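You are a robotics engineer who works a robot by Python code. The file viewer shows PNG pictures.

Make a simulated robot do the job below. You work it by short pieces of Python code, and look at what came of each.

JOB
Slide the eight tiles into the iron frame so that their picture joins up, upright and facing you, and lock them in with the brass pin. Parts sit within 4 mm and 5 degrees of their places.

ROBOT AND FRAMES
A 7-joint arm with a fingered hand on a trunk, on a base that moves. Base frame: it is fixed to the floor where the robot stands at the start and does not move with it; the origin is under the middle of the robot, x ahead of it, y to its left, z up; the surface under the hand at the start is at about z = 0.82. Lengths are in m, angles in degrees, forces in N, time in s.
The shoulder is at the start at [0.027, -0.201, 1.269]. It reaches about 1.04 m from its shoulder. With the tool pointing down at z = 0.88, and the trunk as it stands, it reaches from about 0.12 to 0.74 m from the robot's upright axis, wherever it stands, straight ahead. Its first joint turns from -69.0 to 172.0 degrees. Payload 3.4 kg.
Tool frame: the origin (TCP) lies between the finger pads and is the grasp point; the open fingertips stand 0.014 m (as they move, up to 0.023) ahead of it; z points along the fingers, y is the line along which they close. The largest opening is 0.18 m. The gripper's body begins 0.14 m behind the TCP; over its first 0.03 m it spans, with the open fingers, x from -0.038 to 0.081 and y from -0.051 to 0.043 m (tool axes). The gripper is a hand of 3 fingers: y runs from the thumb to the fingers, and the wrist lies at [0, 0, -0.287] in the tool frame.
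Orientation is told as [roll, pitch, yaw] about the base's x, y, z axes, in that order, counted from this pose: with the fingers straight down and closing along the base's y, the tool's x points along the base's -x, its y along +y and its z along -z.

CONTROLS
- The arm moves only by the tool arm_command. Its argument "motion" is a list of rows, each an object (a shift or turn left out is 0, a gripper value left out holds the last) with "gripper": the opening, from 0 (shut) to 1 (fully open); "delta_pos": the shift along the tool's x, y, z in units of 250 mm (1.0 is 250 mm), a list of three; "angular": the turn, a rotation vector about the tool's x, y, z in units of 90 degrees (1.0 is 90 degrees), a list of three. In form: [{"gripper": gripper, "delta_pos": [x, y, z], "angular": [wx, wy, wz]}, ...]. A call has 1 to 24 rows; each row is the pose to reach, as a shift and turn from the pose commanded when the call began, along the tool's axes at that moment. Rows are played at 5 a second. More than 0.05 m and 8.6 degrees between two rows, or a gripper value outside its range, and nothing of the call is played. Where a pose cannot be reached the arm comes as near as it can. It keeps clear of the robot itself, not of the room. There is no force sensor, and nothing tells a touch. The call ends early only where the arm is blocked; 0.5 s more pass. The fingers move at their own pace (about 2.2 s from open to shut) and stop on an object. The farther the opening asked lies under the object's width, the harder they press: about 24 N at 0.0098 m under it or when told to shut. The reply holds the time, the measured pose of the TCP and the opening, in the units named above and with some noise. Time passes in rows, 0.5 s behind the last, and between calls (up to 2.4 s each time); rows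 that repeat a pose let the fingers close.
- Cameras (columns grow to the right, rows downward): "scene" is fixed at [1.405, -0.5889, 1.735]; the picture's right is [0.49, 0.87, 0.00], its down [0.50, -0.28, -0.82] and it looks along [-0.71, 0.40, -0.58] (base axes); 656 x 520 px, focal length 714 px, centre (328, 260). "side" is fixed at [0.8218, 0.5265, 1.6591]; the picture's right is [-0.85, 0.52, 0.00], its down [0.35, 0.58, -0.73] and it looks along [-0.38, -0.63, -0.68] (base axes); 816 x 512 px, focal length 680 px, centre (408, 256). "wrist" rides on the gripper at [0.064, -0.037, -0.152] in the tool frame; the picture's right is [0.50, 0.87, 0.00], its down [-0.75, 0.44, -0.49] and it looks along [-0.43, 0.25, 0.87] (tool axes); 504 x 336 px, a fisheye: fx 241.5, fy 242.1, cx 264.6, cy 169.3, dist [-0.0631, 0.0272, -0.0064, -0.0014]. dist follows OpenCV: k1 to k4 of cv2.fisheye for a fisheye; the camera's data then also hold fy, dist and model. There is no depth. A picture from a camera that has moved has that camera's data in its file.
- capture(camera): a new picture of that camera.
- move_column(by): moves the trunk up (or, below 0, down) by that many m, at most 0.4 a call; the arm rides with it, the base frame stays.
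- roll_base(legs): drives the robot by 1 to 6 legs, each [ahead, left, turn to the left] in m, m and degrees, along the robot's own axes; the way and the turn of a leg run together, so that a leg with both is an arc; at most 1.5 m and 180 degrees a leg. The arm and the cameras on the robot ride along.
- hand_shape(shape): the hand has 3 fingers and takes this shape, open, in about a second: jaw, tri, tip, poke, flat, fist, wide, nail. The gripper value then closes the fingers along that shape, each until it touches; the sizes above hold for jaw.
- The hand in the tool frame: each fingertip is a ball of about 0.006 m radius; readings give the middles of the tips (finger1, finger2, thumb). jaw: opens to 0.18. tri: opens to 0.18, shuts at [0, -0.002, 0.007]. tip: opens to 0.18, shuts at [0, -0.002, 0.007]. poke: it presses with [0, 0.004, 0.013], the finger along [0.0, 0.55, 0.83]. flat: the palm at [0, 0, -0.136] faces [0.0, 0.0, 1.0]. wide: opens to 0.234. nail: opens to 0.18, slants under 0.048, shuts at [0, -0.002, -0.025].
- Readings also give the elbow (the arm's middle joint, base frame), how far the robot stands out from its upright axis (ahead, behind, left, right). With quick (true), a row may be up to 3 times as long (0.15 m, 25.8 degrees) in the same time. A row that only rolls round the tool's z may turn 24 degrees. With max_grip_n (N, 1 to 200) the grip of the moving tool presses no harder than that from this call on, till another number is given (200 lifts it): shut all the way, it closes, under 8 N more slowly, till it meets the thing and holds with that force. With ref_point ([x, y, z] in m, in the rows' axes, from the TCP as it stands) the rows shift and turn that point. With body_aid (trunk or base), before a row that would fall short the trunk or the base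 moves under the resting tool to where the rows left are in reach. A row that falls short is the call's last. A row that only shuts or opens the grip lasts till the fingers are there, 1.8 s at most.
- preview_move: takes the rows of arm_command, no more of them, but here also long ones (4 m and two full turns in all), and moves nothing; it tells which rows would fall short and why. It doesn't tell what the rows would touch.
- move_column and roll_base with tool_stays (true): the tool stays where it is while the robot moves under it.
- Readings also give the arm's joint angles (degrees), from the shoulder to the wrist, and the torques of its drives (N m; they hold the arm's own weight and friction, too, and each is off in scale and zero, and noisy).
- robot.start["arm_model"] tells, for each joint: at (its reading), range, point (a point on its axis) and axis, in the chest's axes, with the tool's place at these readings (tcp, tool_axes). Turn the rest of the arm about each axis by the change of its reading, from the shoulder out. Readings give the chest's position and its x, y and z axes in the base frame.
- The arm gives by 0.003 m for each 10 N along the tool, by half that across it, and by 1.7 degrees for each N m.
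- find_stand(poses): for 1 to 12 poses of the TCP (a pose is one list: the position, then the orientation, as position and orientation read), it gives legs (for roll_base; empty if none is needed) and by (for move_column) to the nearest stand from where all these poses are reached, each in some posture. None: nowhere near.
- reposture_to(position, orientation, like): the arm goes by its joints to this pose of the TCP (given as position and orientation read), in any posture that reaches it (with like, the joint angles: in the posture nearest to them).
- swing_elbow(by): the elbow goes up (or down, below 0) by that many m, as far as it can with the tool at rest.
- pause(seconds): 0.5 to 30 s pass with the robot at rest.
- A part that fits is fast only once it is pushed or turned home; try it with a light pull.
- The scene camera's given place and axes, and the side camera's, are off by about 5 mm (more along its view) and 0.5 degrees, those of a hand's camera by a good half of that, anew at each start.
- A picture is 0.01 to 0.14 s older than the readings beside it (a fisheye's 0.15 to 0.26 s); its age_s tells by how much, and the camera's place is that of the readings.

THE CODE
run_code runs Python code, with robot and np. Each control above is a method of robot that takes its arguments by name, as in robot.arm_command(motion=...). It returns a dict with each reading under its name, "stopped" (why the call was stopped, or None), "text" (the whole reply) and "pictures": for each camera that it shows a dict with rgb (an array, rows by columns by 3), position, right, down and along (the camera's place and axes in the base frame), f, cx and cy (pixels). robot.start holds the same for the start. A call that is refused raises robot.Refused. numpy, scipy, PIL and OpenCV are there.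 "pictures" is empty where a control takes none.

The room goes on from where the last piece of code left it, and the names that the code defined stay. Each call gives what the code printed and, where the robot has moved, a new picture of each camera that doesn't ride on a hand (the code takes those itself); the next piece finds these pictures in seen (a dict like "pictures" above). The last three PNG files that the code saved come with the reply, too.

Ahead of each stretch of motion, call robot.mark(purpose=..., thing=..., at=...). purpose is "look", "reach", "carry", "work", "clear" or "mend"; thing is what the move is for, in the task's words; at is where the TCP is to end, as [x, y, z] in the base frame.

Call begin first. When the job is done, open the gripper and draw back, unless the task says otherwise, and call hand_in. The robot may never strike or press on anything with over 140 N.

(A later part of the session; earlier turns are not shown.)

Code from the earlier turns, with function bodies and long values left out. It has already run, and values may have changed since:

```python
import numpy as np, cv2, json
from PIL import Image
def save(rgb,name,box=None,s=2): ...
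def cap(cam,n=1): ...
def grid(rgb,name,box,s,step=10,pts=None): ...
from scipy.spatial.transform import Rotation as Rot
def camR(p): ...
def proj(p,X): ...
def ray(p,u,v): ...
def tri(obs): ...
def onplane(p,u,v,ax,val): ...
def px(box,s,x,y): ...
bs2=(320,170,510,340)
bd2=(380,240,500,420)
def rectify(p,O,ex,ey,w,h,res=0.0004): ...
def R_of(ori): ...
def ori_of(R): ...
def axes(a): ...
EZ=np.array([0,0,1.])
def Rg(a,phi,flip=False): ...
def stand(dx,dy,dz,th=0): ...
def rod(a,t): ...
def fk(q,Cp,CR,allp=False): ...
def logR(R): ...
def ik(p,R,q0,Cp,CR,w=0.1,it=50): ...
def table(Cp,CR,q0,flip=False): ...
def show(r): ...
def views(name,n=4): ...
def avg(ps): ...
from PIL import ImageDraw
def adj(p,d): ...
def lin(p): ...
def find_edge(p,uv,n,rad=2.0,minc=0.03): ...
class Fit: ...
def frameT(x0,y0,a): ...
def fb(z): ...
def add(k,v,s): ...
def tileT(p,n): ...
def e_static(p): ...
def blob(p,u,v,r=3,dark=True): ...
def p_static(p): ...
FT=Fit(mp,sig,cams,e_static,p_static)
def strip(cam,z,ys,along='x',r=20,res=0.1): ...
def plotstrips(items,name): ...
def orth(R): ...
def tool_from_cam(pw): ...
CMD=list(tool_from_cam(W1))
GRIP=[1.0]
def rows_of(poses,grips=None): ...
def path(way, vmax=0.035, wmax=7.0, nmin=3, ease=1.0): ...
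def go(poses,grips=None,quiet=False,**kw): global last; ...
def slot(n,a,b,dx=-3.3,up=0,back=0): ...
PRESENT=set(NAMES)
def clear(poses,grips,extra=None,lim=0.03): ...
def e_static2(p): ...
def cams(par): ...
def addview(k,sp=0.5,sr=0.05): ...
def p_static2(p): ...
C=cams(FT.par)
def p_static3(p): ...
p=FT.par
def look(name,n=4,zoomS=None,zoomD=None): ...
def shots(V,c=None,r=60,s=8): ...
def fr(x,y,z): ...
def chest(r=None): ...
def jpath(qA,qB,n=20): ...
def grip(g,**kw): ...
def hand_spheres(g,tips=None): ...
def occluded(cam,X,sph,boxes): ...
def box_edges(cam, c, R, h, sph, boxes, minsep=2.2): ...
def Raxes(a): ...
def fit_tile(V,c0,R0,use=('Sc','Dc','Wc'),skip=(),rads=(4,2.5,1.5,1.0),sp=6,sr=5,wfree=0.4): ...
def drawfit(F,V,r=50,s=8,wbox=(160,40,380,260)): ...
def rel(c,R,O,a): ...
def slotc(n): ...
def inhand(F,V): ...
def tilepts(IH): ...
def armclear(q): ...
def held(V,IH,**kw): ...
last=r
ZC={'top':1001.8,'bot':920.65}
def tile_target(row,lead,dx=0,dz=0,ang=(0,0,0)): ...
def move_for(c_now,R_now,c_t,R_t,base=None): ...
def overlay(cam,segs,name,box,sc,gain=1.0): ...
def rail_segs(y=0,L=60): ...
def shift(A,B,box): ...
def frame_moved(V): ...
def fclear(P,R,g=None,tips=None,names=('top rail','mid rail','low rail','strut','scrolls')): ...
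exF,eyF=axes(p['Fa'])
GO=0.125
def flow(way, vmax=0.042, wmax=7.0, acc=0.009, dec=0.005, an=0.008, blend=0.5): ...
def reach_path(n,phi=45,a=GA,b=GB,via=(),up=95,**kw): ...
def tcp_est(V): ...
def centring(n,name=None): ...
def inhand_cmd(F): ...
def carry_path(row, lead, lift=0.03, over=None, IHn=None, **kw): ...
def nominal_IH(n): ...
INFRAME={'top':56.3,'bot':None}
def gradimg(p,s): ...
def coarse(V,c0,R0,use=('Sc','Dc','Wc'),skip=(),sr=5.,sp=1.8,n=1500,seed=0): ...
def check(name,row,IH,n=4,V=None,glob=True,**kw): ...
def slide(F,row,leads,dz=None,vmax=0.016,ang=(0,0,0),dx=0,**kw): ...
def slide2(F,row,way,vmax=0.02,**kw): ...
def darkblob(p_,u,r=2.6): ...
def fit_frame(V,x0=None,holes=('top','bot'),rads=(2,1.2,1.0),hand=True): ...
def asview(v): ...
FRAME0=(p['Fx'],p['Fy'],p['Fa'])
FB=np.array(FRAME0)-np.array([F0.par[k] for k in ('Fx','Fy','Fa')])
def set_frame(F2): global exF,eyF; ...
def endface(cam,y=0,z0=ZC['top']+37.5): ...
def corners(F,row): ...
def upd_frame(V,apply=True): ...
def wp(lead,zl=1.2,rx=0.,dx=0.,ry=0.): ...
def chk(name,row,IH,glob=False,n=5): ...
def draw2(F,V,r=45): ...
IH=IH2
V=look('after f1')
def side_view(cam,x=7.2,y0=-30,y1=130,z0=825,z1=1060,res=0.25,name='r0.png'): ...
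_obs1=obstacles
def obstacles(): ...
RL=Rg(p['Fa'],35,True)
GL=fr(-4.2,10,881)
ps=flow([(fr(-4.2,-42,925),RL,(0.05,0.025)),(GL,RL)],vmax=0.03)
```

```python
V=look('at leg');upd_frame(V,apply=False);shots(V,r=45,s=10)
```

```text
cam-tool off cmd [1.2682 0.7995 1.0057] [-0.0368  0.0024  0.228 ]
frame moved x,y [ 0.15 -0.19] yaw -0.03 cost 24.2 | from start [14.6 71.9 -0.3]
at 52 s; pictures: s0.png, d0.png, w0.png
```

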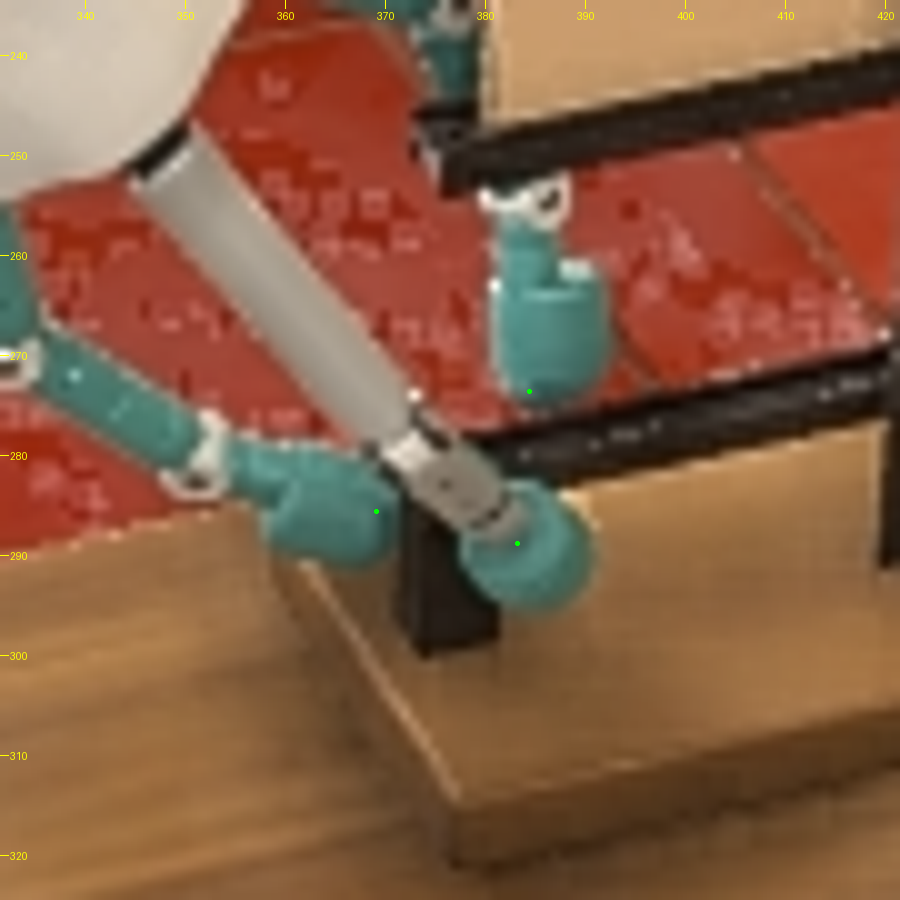

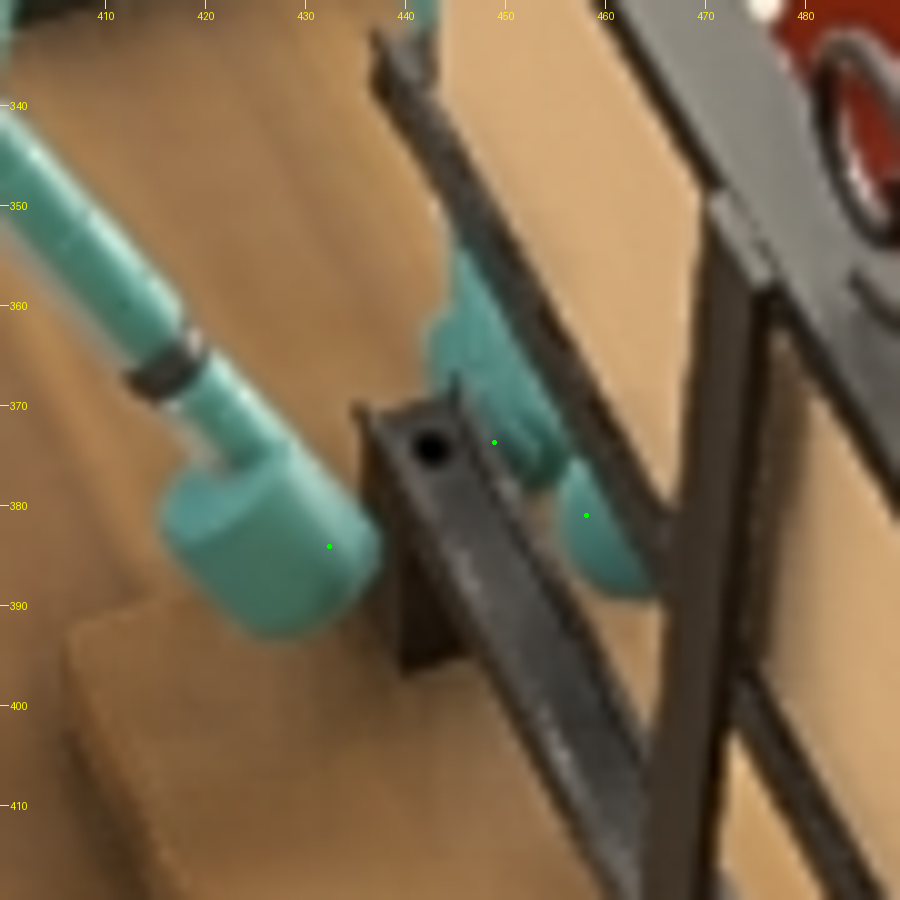

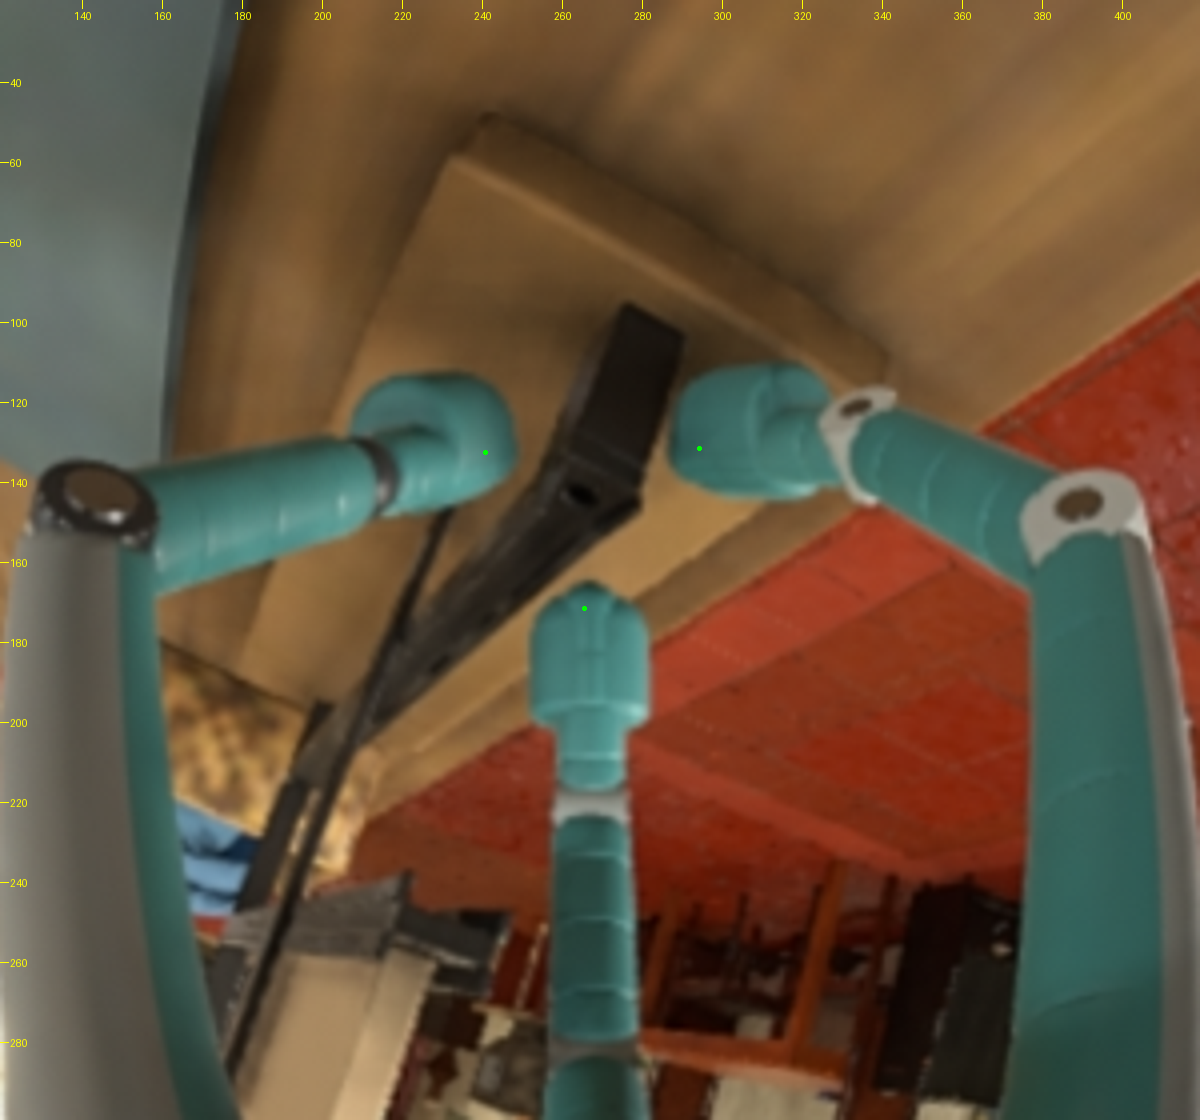

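```python
VL=V
a=endface(V['Wc'],z0=ZC['top']-40.5);b=endface(V['Wc'],y=11,z0=ZC['top']-40.5);c=endface(V['Wc'],z0=ZC['bot']-40.5)
Image.fromarray(np.vstack([np.hstack([a,b]),np.hstack([c,endface(V['Wc'],z0=ZC['top']+37.5)])])).save('w1.png')
g=np.clip(255*(V['W']['rgb']/255.)**(1/1.6),0,255)
grid(g,'w0.png',(170,220,270,336),10,10)
```

```text
at 52 s; pictures: w1.png, w0.png
```

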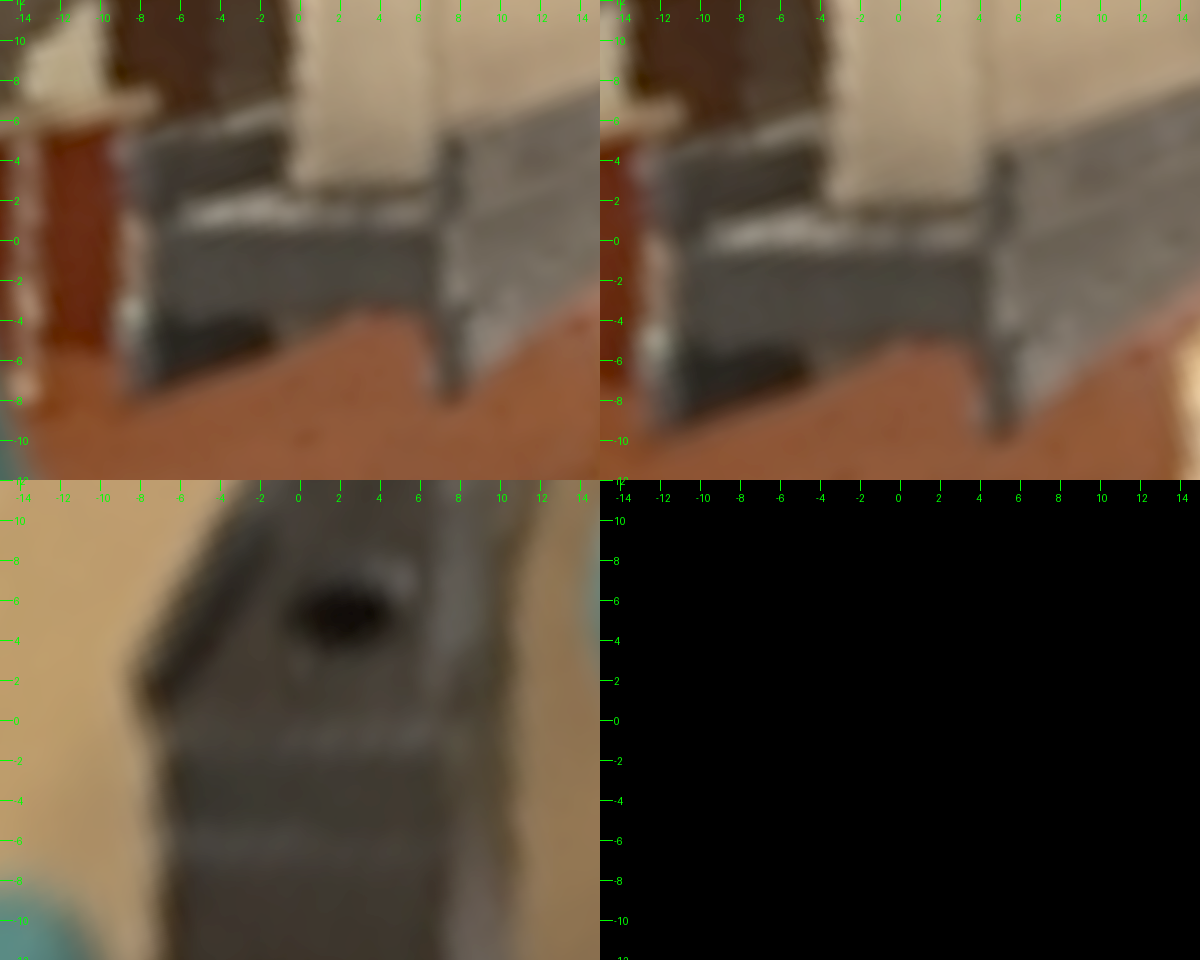

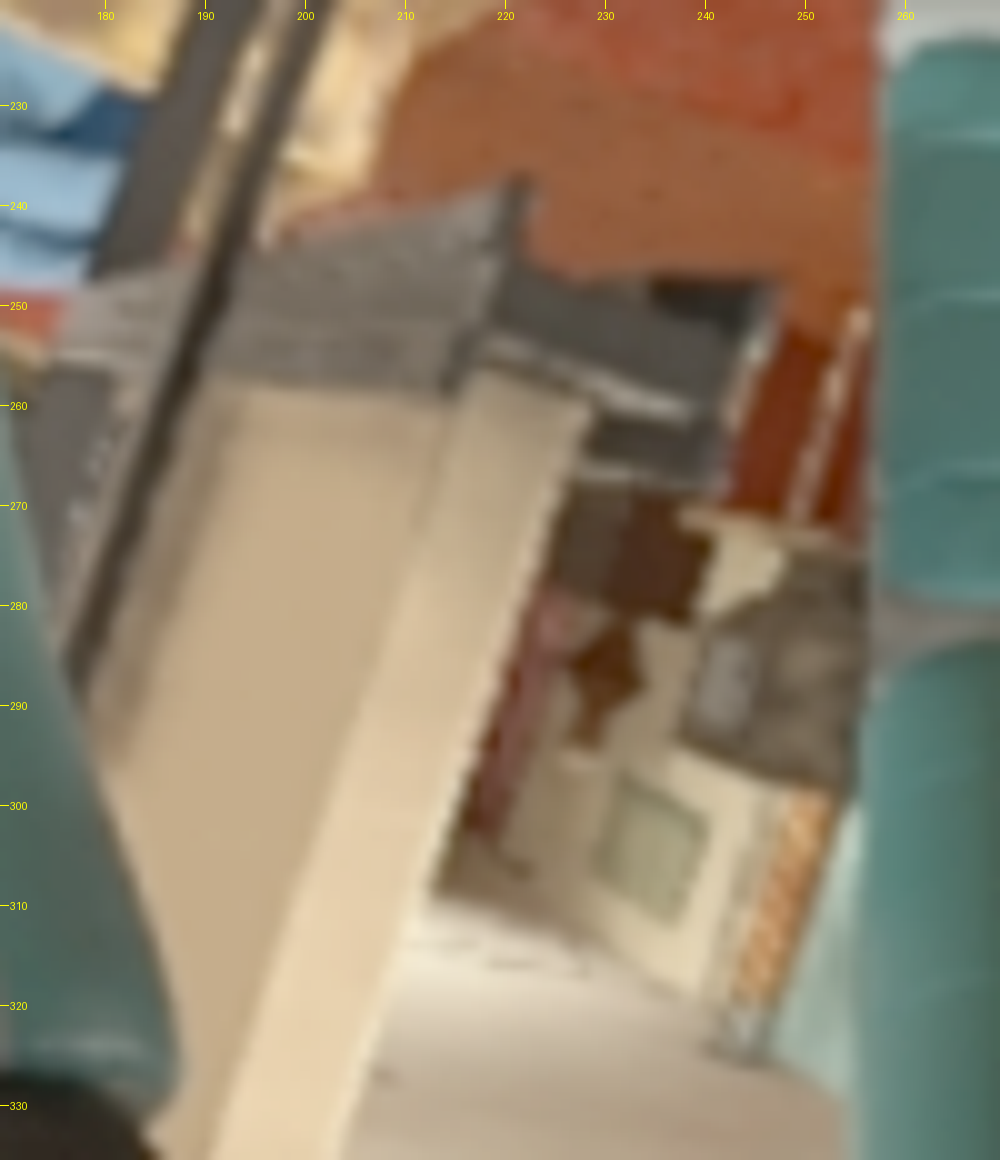

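```python
grip(0.0)
robot.mark(purpose='mend',thing='iron frame (draw it back to its place)',at=[float(x) for x in GL-eyF*0.074])
go([tuple(CMD)]*2+flow([(CMD[0]-eyF*0.018,CMD[1])],vmax=0.008,acc=0.003),0.0)
V=look('pull1');F2=fit_frame(V,(p['Fx']-eyF[0]*12,p['Fy']-eyF[1]*12,p['Fa']),rads=(4,2.5,1.5,1));F2.report();shots(V,r=45,s=10)
```

```text
{'stopped': None, 't': 53.5, 'position': [0.4615, 0.0453, 0.8809], 'orientation': [0.1, -34.9, 80.0], 'finger_gap': 0.0183, 'fingertips': [[0.0117, 0.0082, 0.0069], [-0.0161, 0.0084, 0.0071], [0.0, -0.0175, 0.0084]], 'joint angles': [68.9, 26.9, -87.3, 109.3, -112.8, 54.8, 92.4], 'joint torques': [21.17, -1.15, 8.89, 2.94, 0.42, -0.39, 0.0], 'elbow': [0.4155, -0.4694, 1.1346], 'robot x, y, heading': [0.059, -0.1195, -0.4], 'chest position': [0.0687, -0.1246, 1.2696]}
  off cmd mm [-0.064 -0.16  -0.1  ] deg [-0.084   0.0983  0.2976]
{'stopped': None, 't': 55.1, 'position': [0.4591, 0.0301, 0.8803], 'orientation': [-0.1, -34.9, 80.1], 'finger_gap': 0.0161, 'fingertips': [[0.0008, 0.0067, 0.006], [-0.0054, 0.0076, 0.0038], [-0.0004, -0.0138, 0.0056]], 'joint angles': [69.5, 29.7, -87.9, 111.5, -112.3, 54.0, 91.9], 'joint torques': [22.32, -0.17, 9.5, 4.37, 1.25, -0.31, 0.02], 'elbow': [0.4095, -0.4869, 1.1366], 'robot x, y, heading': [0.059, -0.1195, -0.4], 'chest position': [0.0699, -0.1229, 1.2683]}
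  off cmd mm [ 0.7359  2.3533 -0.7   ] deg [-0.1128 -0.0632  0.283 ]
cam-tool off cmd [-0.138   2.827   0.7024] [-0.0373 -0.0075  0.1569]
Fx=460.87(0.10) Fy=19.24(0.16) Fa=10.45(0.03) cost 23.8
at 55 s; pictures: scene, side, s0.png, d0.png, w0.png
```

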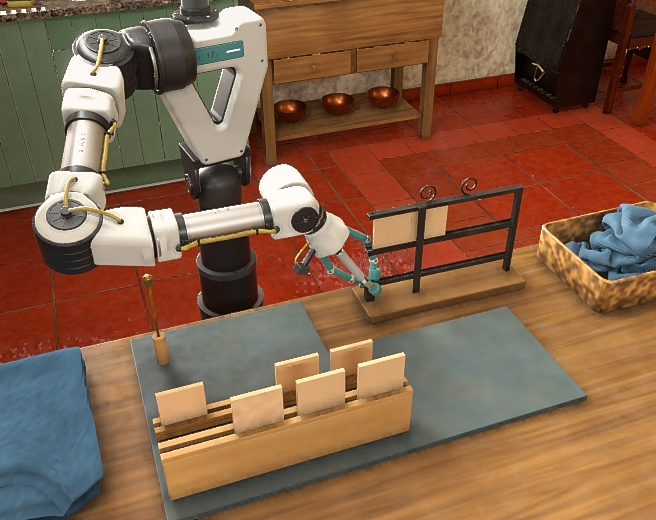

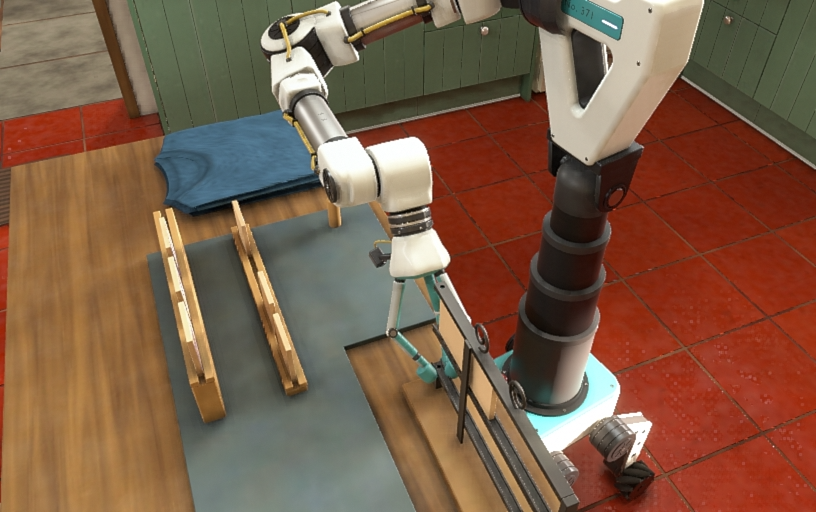

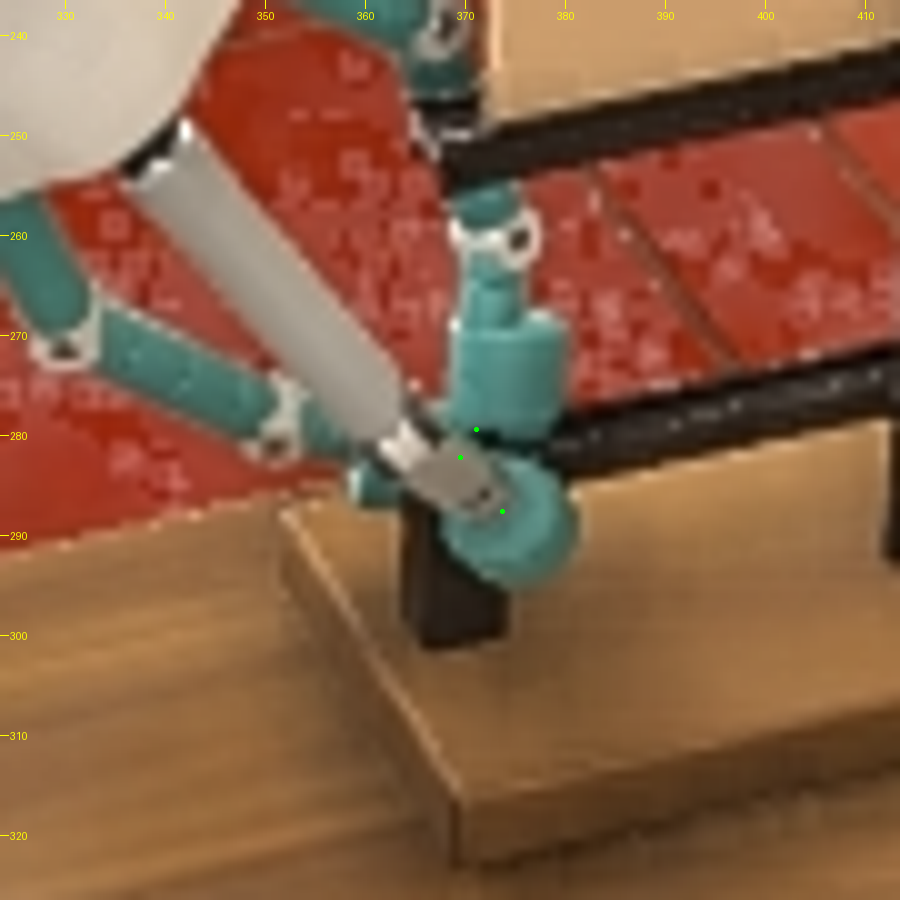

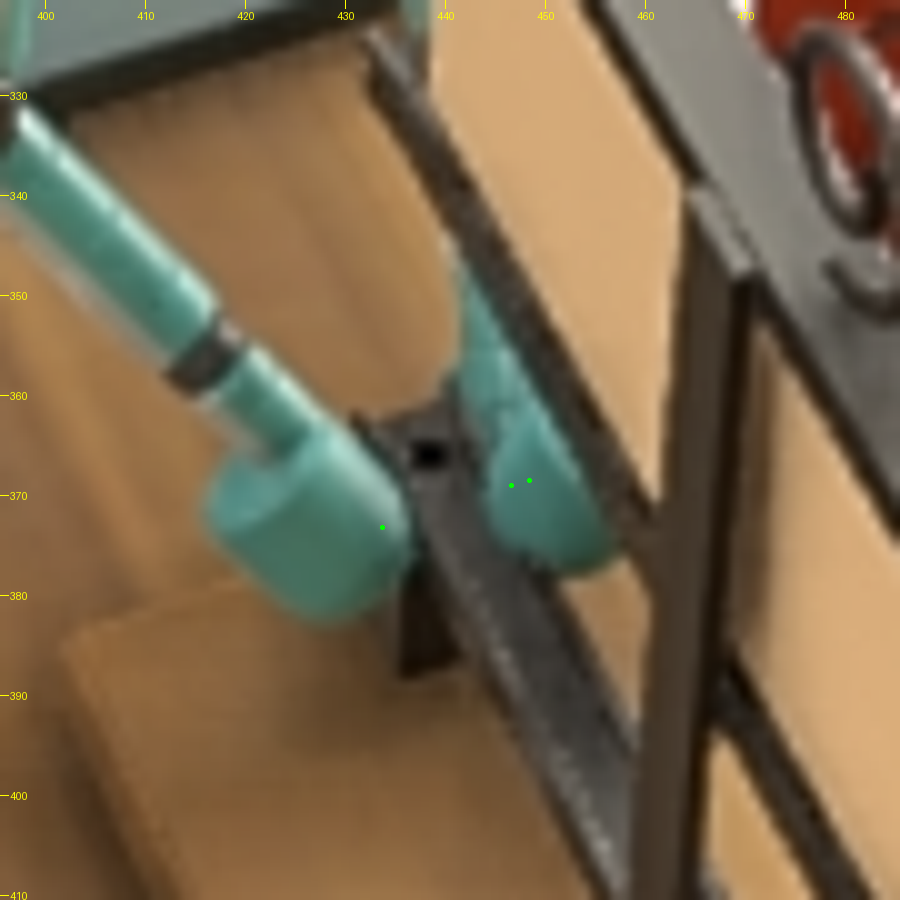

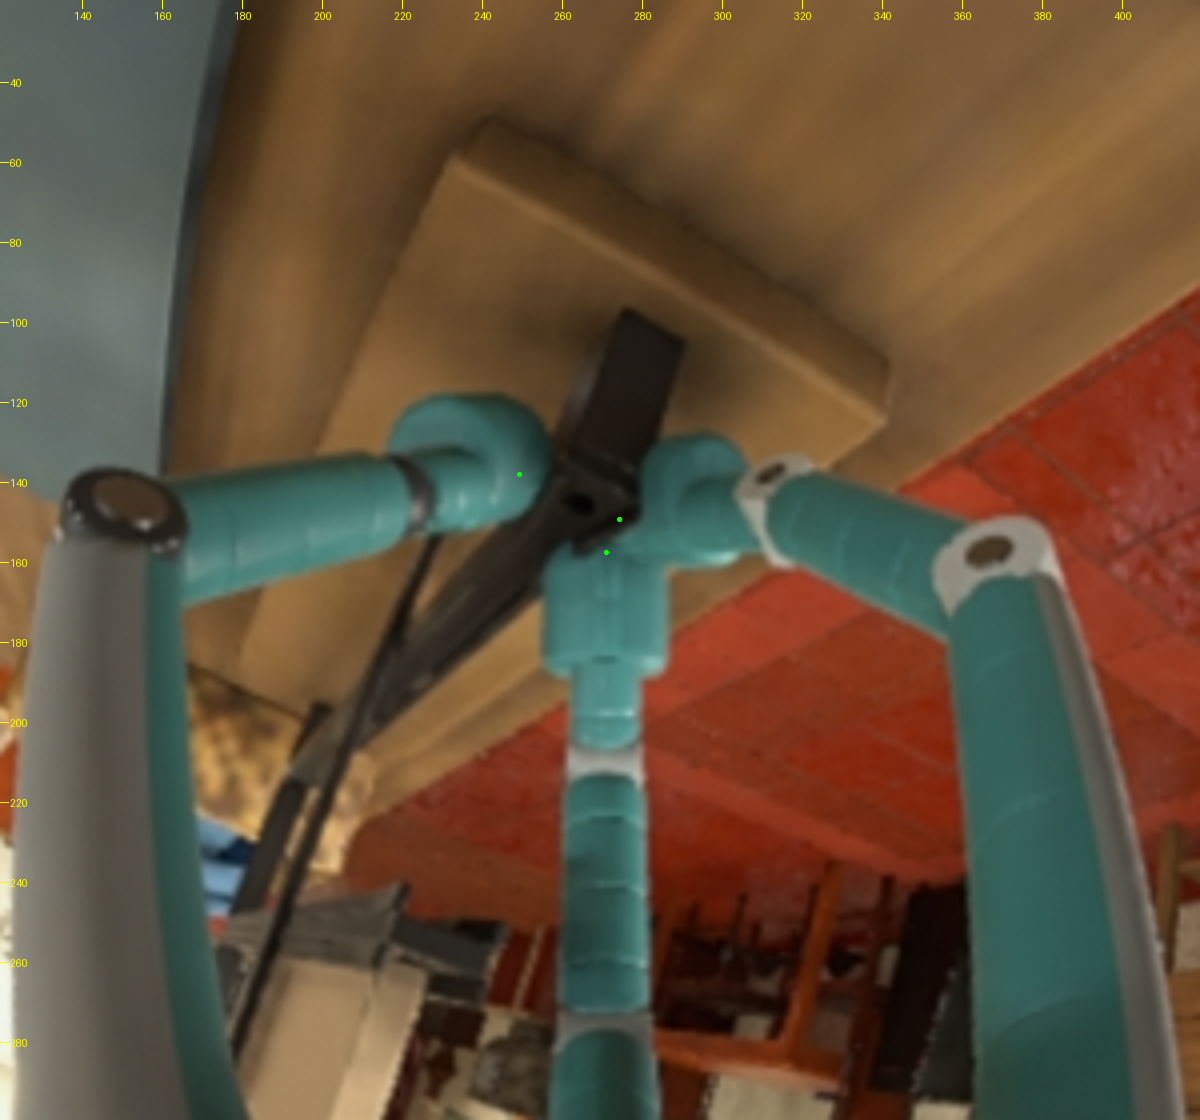

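```python
d=(np.array(FRAME0[:2])-np.array([F2.par['Fx'],F2.par['Fy']])-FB[:2])*1e-3;print(d)
go(flow([(CMD[0]+np.r_[d,0],CMD[1])],vmax=0.013,acc=0.004,dec=0.004),0.0)
V=look('pull2');F2=fit_frame(V,FRAME0,rads=(4,2.5,1.5,1));F2.report();set_frame(F2)
# ease the pull before opening
go([(CMD[0]+eyF*0.0025,CMD[1])],[0.0],quiet=True) if False else None
grip(0.18,quiet=True)
```

```text
[-0.0116 -0.0563]
{'stopped': None, 't': 57.0, 'position': [0.4482, -0.0262, 0.8809], 'orientation': [-0.1, -35.1, 80.1], 'finger_gap': 0.0161, 'fingertips': [[-0.0008, 0.0071, 0.0065], [-0.0054, 0.0076, 0.0038], [-0.0004, -0.0138, 0.0056]], 'joint angles': [68.8, 39.1, -88.5, 117.1, -110.6, 51.7, 87.9], 'joint torques': [19.26, 2.27, 7.78, 3.83, 1.0, 0.44, 0.06], 'elbow': [0.3789, -0.5411, 1.1475], 'robot x, y, heading': [0.059, -0.1195, -0.4], 'chest position': [0.0689, -0.1249, 1.2691]}
  off cmd mm [ 1.4092  2.3282 -0.1   ] deg [ 0.0841 -0.0981  0.2828]
cam-tool off cmd [1.1582 1.8284 0.7847] [ 0.1303 -0.1972  0.3028]
Fx=449.54(0.11) Fy=-37.71(0.17) Fa=10.89(0.03) cost 19.8
at 58 s; pictures: scene, side
```

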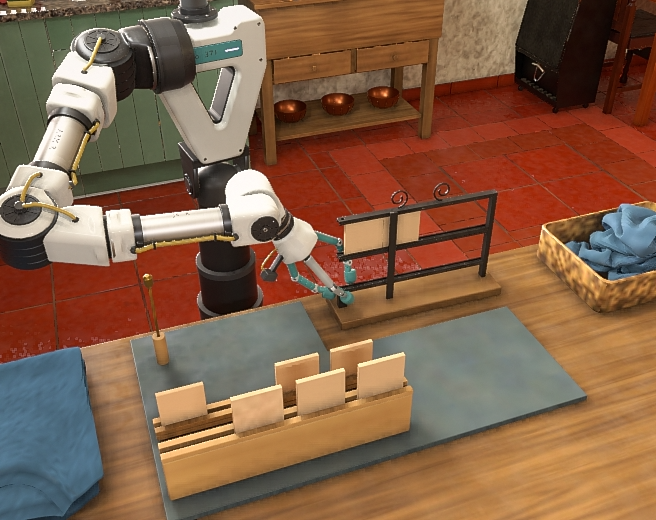

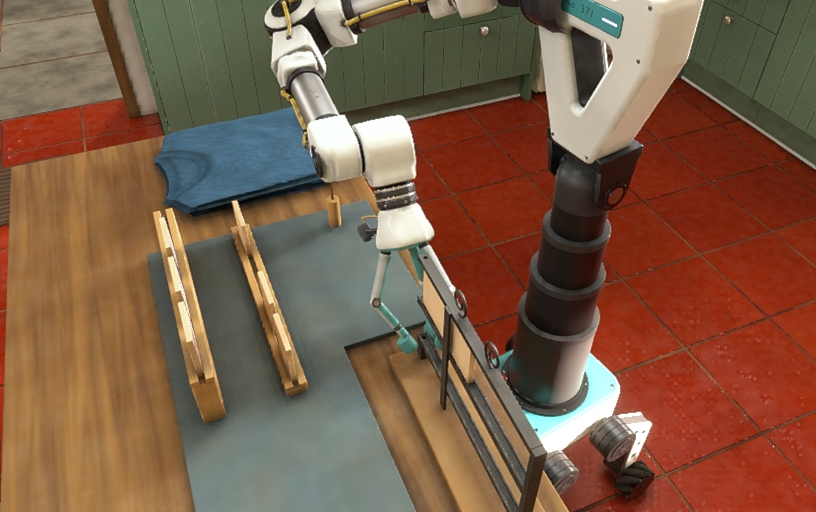

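```python
V=look('released leg',3);upd_frame(V)
ps=flow([(fr(-4.2,-48,925),CMD[1])],vmax=0.03,dec=0.012);clear(ps,0.18)
robot.mark(purpose='clear',thing='iron frame',at=[float(x) for x in ps[-1][0]])
go(ps,0.18,quiet=True)
ps=reach_path('n4',up=100);clear(ps,GO)
robot.mark(purpose='reach',thing='tile EG (top row, third)',at=[float(x) for x in ps[-1][0]])
print(robot.preview_move(motion=rows_of(ps))['text'])
```

```text
cam-tool off cmd [ 0.3902 -0.0031  0.2603] [-0.175  0.009  0.125]
frame moved x,y [-0.02 -0.1 ] yaw 0.0 cost 19.4 | from start [ 0.2 -0.8  0.4]
rows 5 clearance: {('mid rail', 'finger'): (np.float64(12.3), 2), ('low rail', 'finger'): (np.float64(3.1), 0), ('table', 'finger'): (np.float64(19.5), 0), ('board', 'finger'): (np.float64(11.2), 0)}
rows 16 clearance: {('mid rail', 'finger'): (np.float64(19.4), 0), ('n4', 'finger'): (np.float64(3.4), 13), ('n3', 'finger'): (np.float64(12.0), 12), ('rack n', 'finger'): (np.float64(5.3), 15), ('table', 'finger'): (np.float64(28.6), 15)}
every row is in reach
fingertips at the last pose, as now bent (base frame): [[0.618, -0.136, 0.873], [0.622, -0.108, 0.901], [0.653, -0.127, 0.887]]
at 60 s; pictures: scene, side
```

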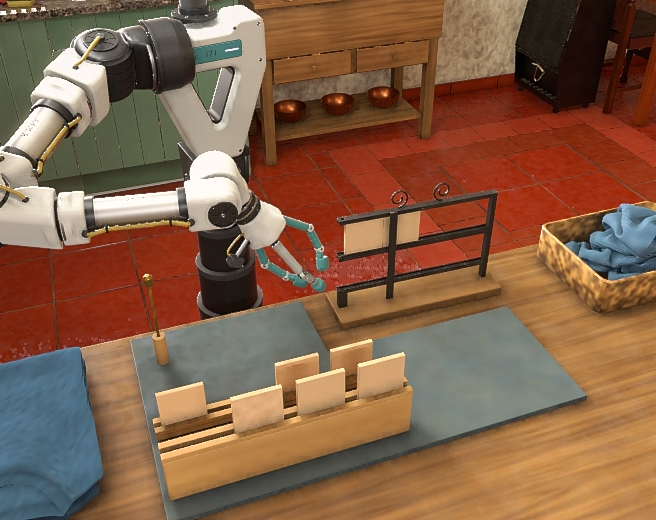

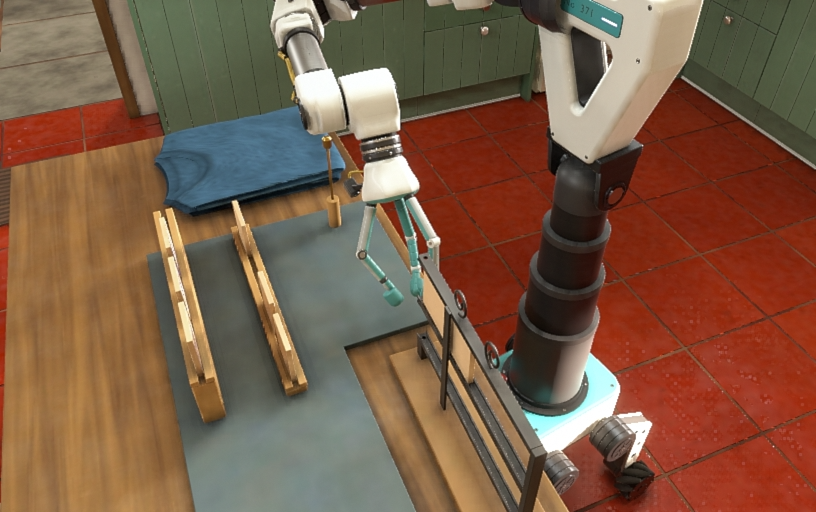

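```python
GX=-3.9
ps=reach_path('n4',up=100)
go(ps,GO)
def centring(n,name=None,c0=None):
    V=look(name or 'at '+n,3);PRESENT.discard(n);p=FT.par;c0=slotc(n) if c0 is None else c0
    F=fit_tile(V,c0,Raxes(p[n[0]+'a']),rads=(2,1.5,1.0),wfree=1.5,sp=2,sr=1.0)
    w=np.array([F.par['w%d'%i] for i in range(3)])*1e-3;B=Raxes(p[n[0]+'a'])
    print('cost',round(F.cost),'tile vs slot',rel(F.c,F.R,c0,p[n[0]+'a']))
    print('TCP-tile centre: cmd',(B.T@(CMD[0]-F.c)*1e3).round(1),'reading',(B.T@(V['P']-F.c)*1e3).round(1),'cam',(B.T@(V['Pt']-F.c)*1e3).round(1),'vision',(B.T@(V['Pt']+w-F.c)*1e3).round(1))
    V['vis']=B.T@(V['Pt']+w-F.c)*1e3
    return V,F
V,F=centring('n4');drawfit(F,V)
```

```text
{'stopped': None, 't': 63.5, 'position': [0.6294, -0.1276, 0.8921], 'orientation': [0.1, -45.0, 80.4], 'finger_gap': 0.0229, 'fingertips': [[0.0157, 0.0098, 0.007], [-0.015, 0.0087, 0.0079], [-0.0004, -0.0178, 0.0064]], 'joint angles': [63.1, 45.6, -79.3, 87.4, -72.7, 47.9, 33.7], 'joint torques': [21.02, 3.27, 8.39, 3.56, 0.8, -0.15, 0.03], 'elbow': [0.3416, -0.5766, 1.135], 'robot x, y, heading': [0.059, -0.1195, -0.4], 'chest position': [0.0699, -0.128, 1.2687]}
  off cmd mm [-0.9158  0.6851 -0.2455] deg [ 0.0116  0.0698 -0.273 ]
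cam-tool off cmd [-0.3356  0.3478  0.2747] [ 0.0056  0.1499 -0.29  ]
cost 36 tile vs slot (array([ 0.741 , -0.5888,  0.0651]), array([-0.6802, -0.6102,  0.5829]))
TCP-tile centre: cmd [-4.6 -9.9  8.4] reading [-5.7 -9.4  8.2] cam [-5.  -9.6  8.7] vision [ -3.5 -10.7  11.3]
at 64 s; pictures: scene, side, s0.png, w0.png
```

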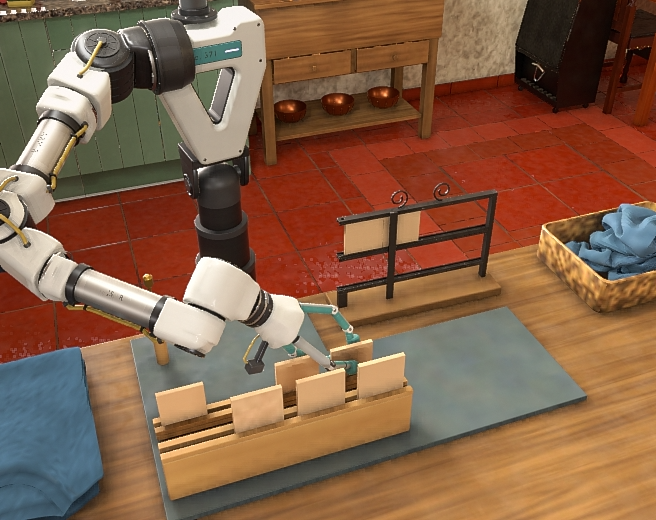

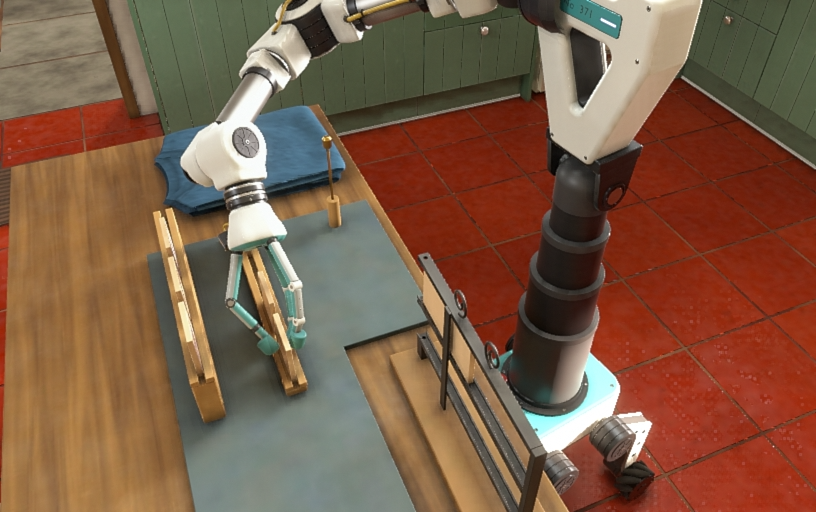

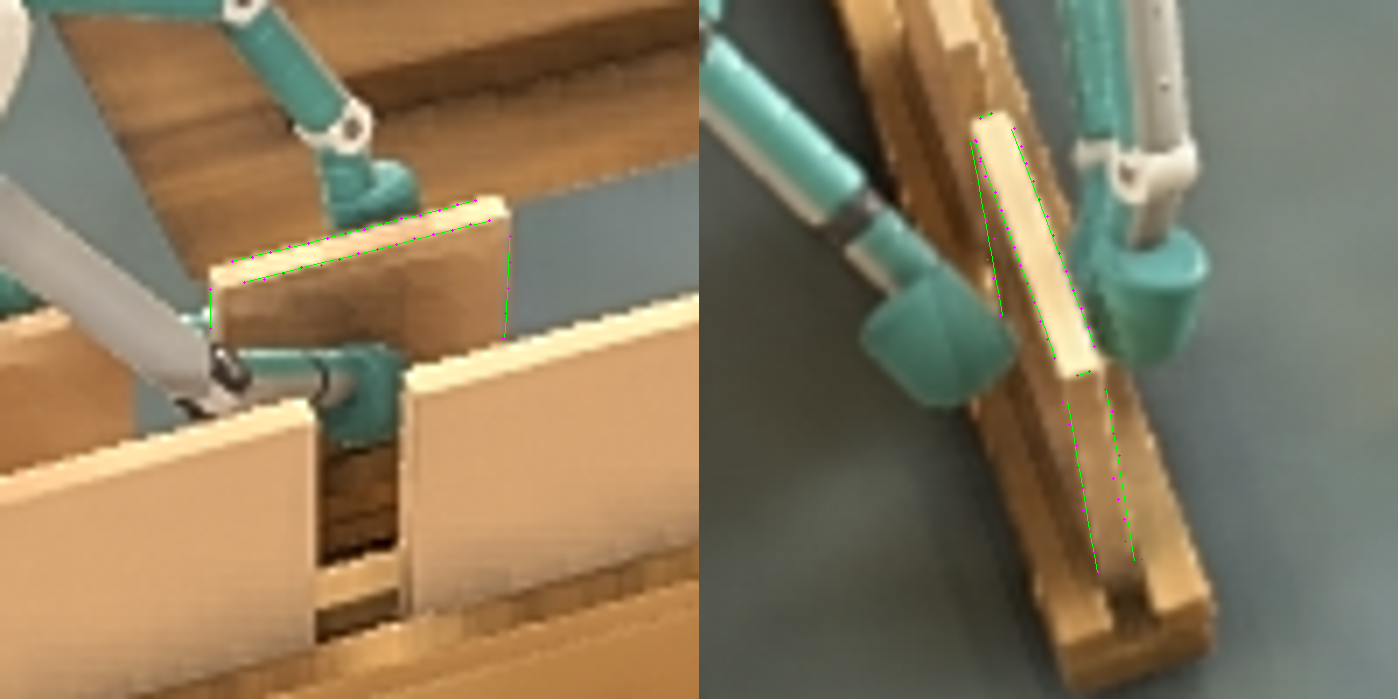

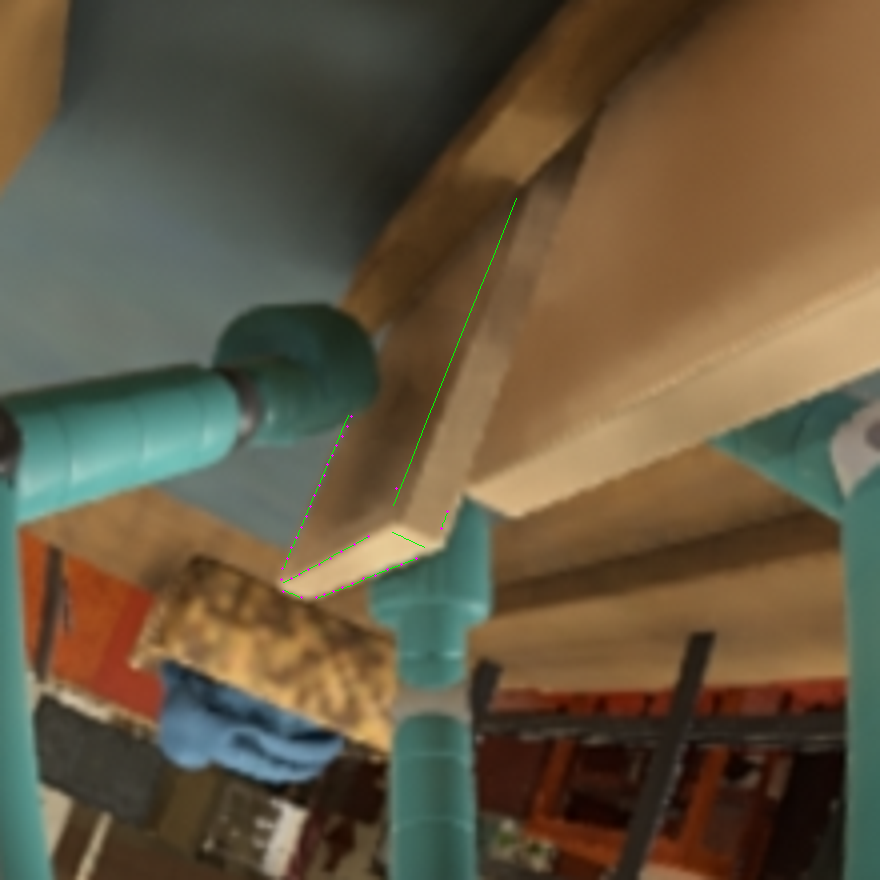

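```python
NOSE=4.5
def carry_path(row,lead,over=0.06,IHn=None,**kw):
    IHn=IHn or IH;c,R=tile_target(row,lead,dz=-1.5,ang=(NOSE,0,0))
    Re=R@IHn[1].T;Pe=c-Re@IHn[0]
    up=CMD[0]+EZ*over
    pre=Pe-eyF*0.03+exF*0.012;pre[2]=Pe[2]+0.25*(up[2]-Pe[2])
    return flow([(up,CMD[1],(over-0.018,0.08)),(pre,Re,(0.08,0.025)),(Pe,Re)],**kw)
def take(n,row,thing,over=0.06,c0=None,run=True):
    global IH
    c0=slotc(n) if c0 is None else c0
    IH=(CMD[1].T@(c0-CMD[0]),CMD[1].T@Raxes(FT.par[n[0]+'a']))
    ps=[tuple(CMD)]*2+carry_path(row,-17,over=over);g=GRIP[0];GRIP[0]=0;clear(ps,0.0,extra=tilepts(IH),lim=0.045);GRIP[0]=g
    if not run: return ps
    grip(0.0,quiet=True)
    robot.mark(purpose='carry',thing=thing,at=[float(x) for x in ps[-1][0]])
    go(ps,0.0)
take('n4','top','tile EG (top row, third)')
```

```text
rows 16 clearance: {('rack n', 'finger'): (np.float64(11.7), 0), ('rack n', 'held'): (np.float64(-10.7), 0), ('rack f', 'finger'): (np.float64(42.1), 0), ('n3', 'finger'): (np.float64(10.9), 0), ('n3', 'body'): (np.float64(37.7), 0), ('n3', 'camera'): (np.float64(41.1), 0), ('n3', 'held'): (np.float64(20.8), 5), ('table', 'finger'): (np.float64(35.0), 0), ('table', 'held'): (np.float64(12.6), 0), ('mid rail', 'held'): (np.float64(14.2), 15), ('top rail', 'held'): (np.float64(20.1), 15)}
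{'stopped': None, 't': 68.4, 'position': [0.433, -0.1023, 1.0083], 'orientation': [-0.1, -49.4, 79.5], 'finger_gap': 0.0088, 'fingertips': [[0.0046, 0.0042, 0.0058], [-0.0031, 0.004, 0.0065], [0.0002, -0.0102, 0.0057]], 'joint angles': [67.9, 62.2, -78.8, 129.5, -89.7, 41.9, 70.0], 'joint torques': [15.61, 2.43, 7.69, 2.65, 0.88, -0.41, 0.04], 'elbow': [0.2754, -0.6482, 1.1927], 'robot x, y, heading': [0.0589, -0.1195, -0.4], 'chest position': [0.0689, -0.1273, 1.2684]}
  off cmd mm [-0.4568 -0.654   0.35  ] deg [-0.1103 -0.0454  0.2797]
at 68 s; pictures: scene, side
```

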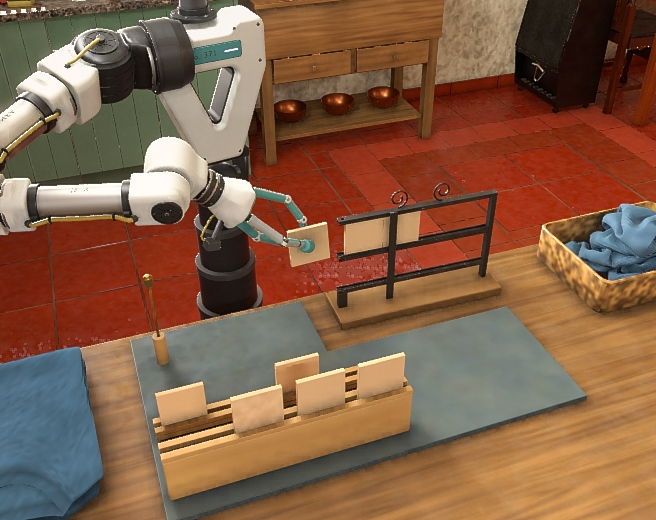

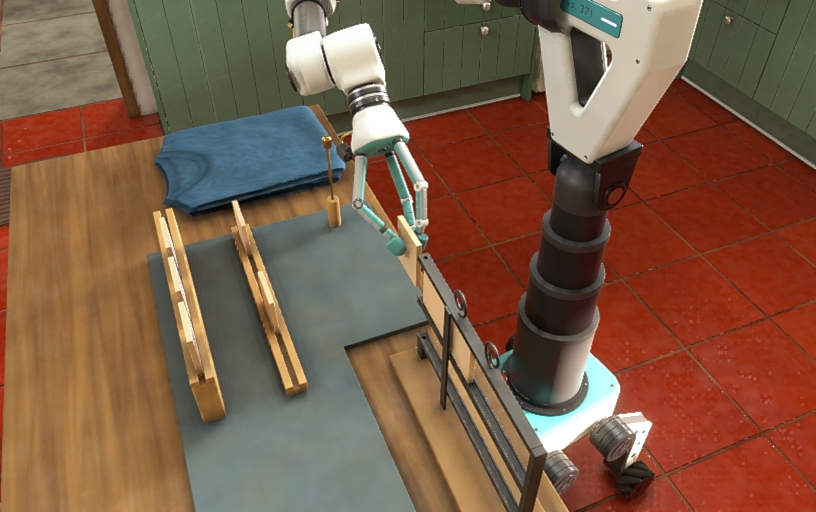

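```python
V,F,IH2=chk('mouth n4','top',IH,glob=True);draw2(F,V)
```

```text
cam-tool off cmd [-1.6378  1.5132  1.4058] [ 0.0027 -0.0131  0.3023]
frame moved x,y [-0.19  0.15] yaw 0.04 cost 21.1 | from start [ 0.1 -0.5  0.4]
coarse [-62.0, -62.0, -62.0, -61.9, -61.8, -61.8, -61.8, -61.7]
cost 20.6 sd [0.11, 0.14, 0.16, 0.21, 0.16, 0.18] tile x,lead,z [ -1.69 -18.68  -0.06] ang [ 3.07 -1.93 -0.1 ] | in hand [-1.4 -2.2 11.2] slip [-1.6 -1.6  1.6] [-1.43 -1.94 -0.03]
lead bottom [ -0.39 -16.73   2.03]
lead top [ -2.93 -20.74   1.88]
at 68 s; pictures: s0.png
```

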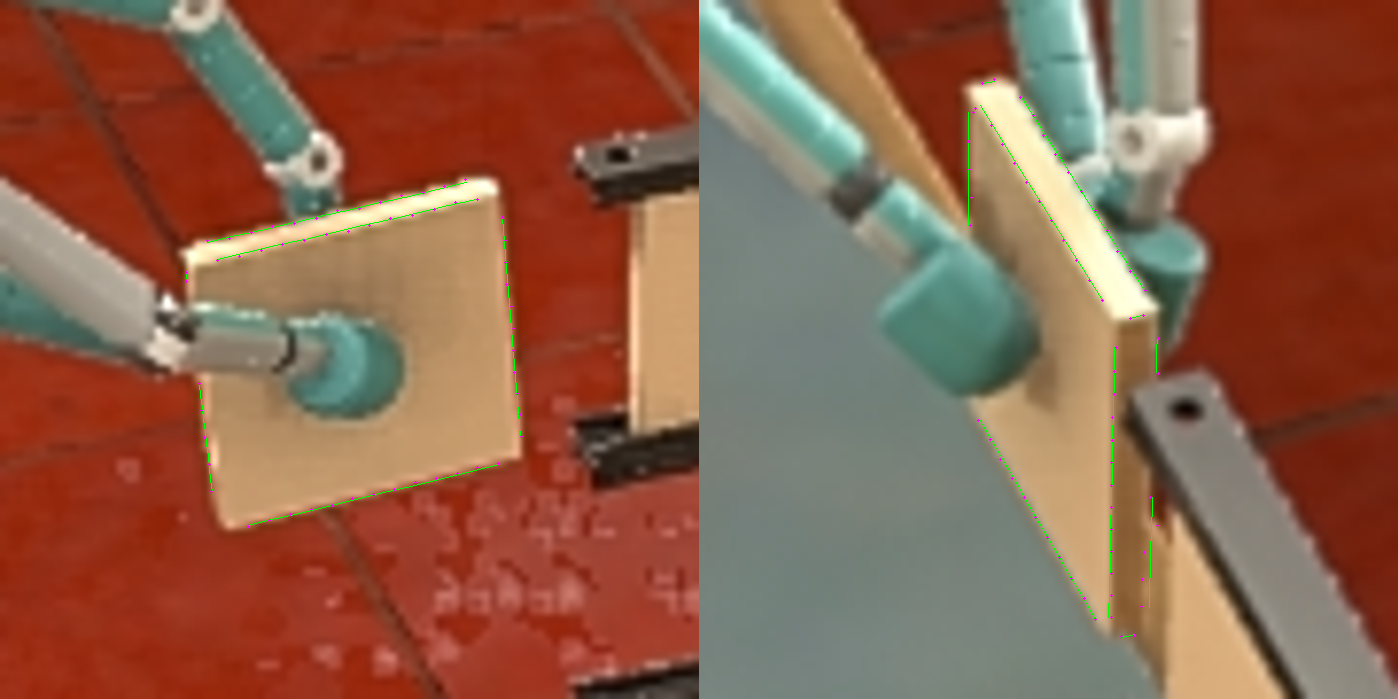

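```python
def corner_pose(F,row,yb,zb_,th,dx=0.,ry=0.):
    R=Raxes(FT.par['Fa'])@Rot.from_rotvec(np.radians([th,ry,0])).as_matrix()
    cb=fr(dx-37.5*np.sin(np.radians(ry)),yb,ZC[row]-37.5+zb_);c=cb-R@np.array([0,.0375,-.0375])
    return move_for(F.c,F.R,c,R)
def enter(F,row,go_=True):
    y0=(eyF@(F.c+F.R@np.array([0,.0375,-.0375])-fr(0,0,0)))*1e3
    W=[(min(-7.5,y0+3),1.9,5.),(-7,1.9,5.),(-2,1.8,5.),(2.5,1.7,5.),(3.7,0.0,5.),(5.0,-0.3,5.),(8.5,0.0,4.7),(13,0.3,3.3)]
    ps=[corner_pose(F,row,*w) for w in W]
    a=0.55;ps[0]=(CMD[0]+(ps[0][0]-CMD[0])*np.array([1,1,1])*1.0,Rot.from_rotvec(logR(ps[0][1]@CMD[1].T)*a).as_matrix()@CMD[1])
    if go_: go(ps,0.0)
    return ps
IH=IH2
robot.mark(purpose='work',thing='tile EG (top row, third)',at=[float(x) for x in corner_pose(F,'top',87,0.3,0)[0]])
enter(F,'top');
```

```text
{'stopped': None, 't': 70.4, 'position': [0.4426, -0.0742, 1.0057], 'orientation': [3.4, -49.7, 76.7], 'finger_gap': 0.0089, 'fingertips': [[0.0046, 0.0042, 0.0058], [-0.0031, 0.004, 0.0065], [0.0002, -0.0102, 0.0057]], 'joint angles': [68.3, 56.8, -79.1, 126.3, -90.5, 42.6, 73.3], 'joint torques': [18.36, 0.07, 9.71, 3.88, 1.35, -1.68, 0.02], 'elbow': [0.3057, -0.6271, 1.1782], 'robot x, y, heading': [0.059, -0.1196, -0.4], 'chest position': [0.0685, -0.1274, 1.2688]}
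  off cmd mm [ 1.682  -1.2149 -0.4164] deg [ 0.0646  0.2608 -0.0115]
at 70 s; pictures: scene, side
```

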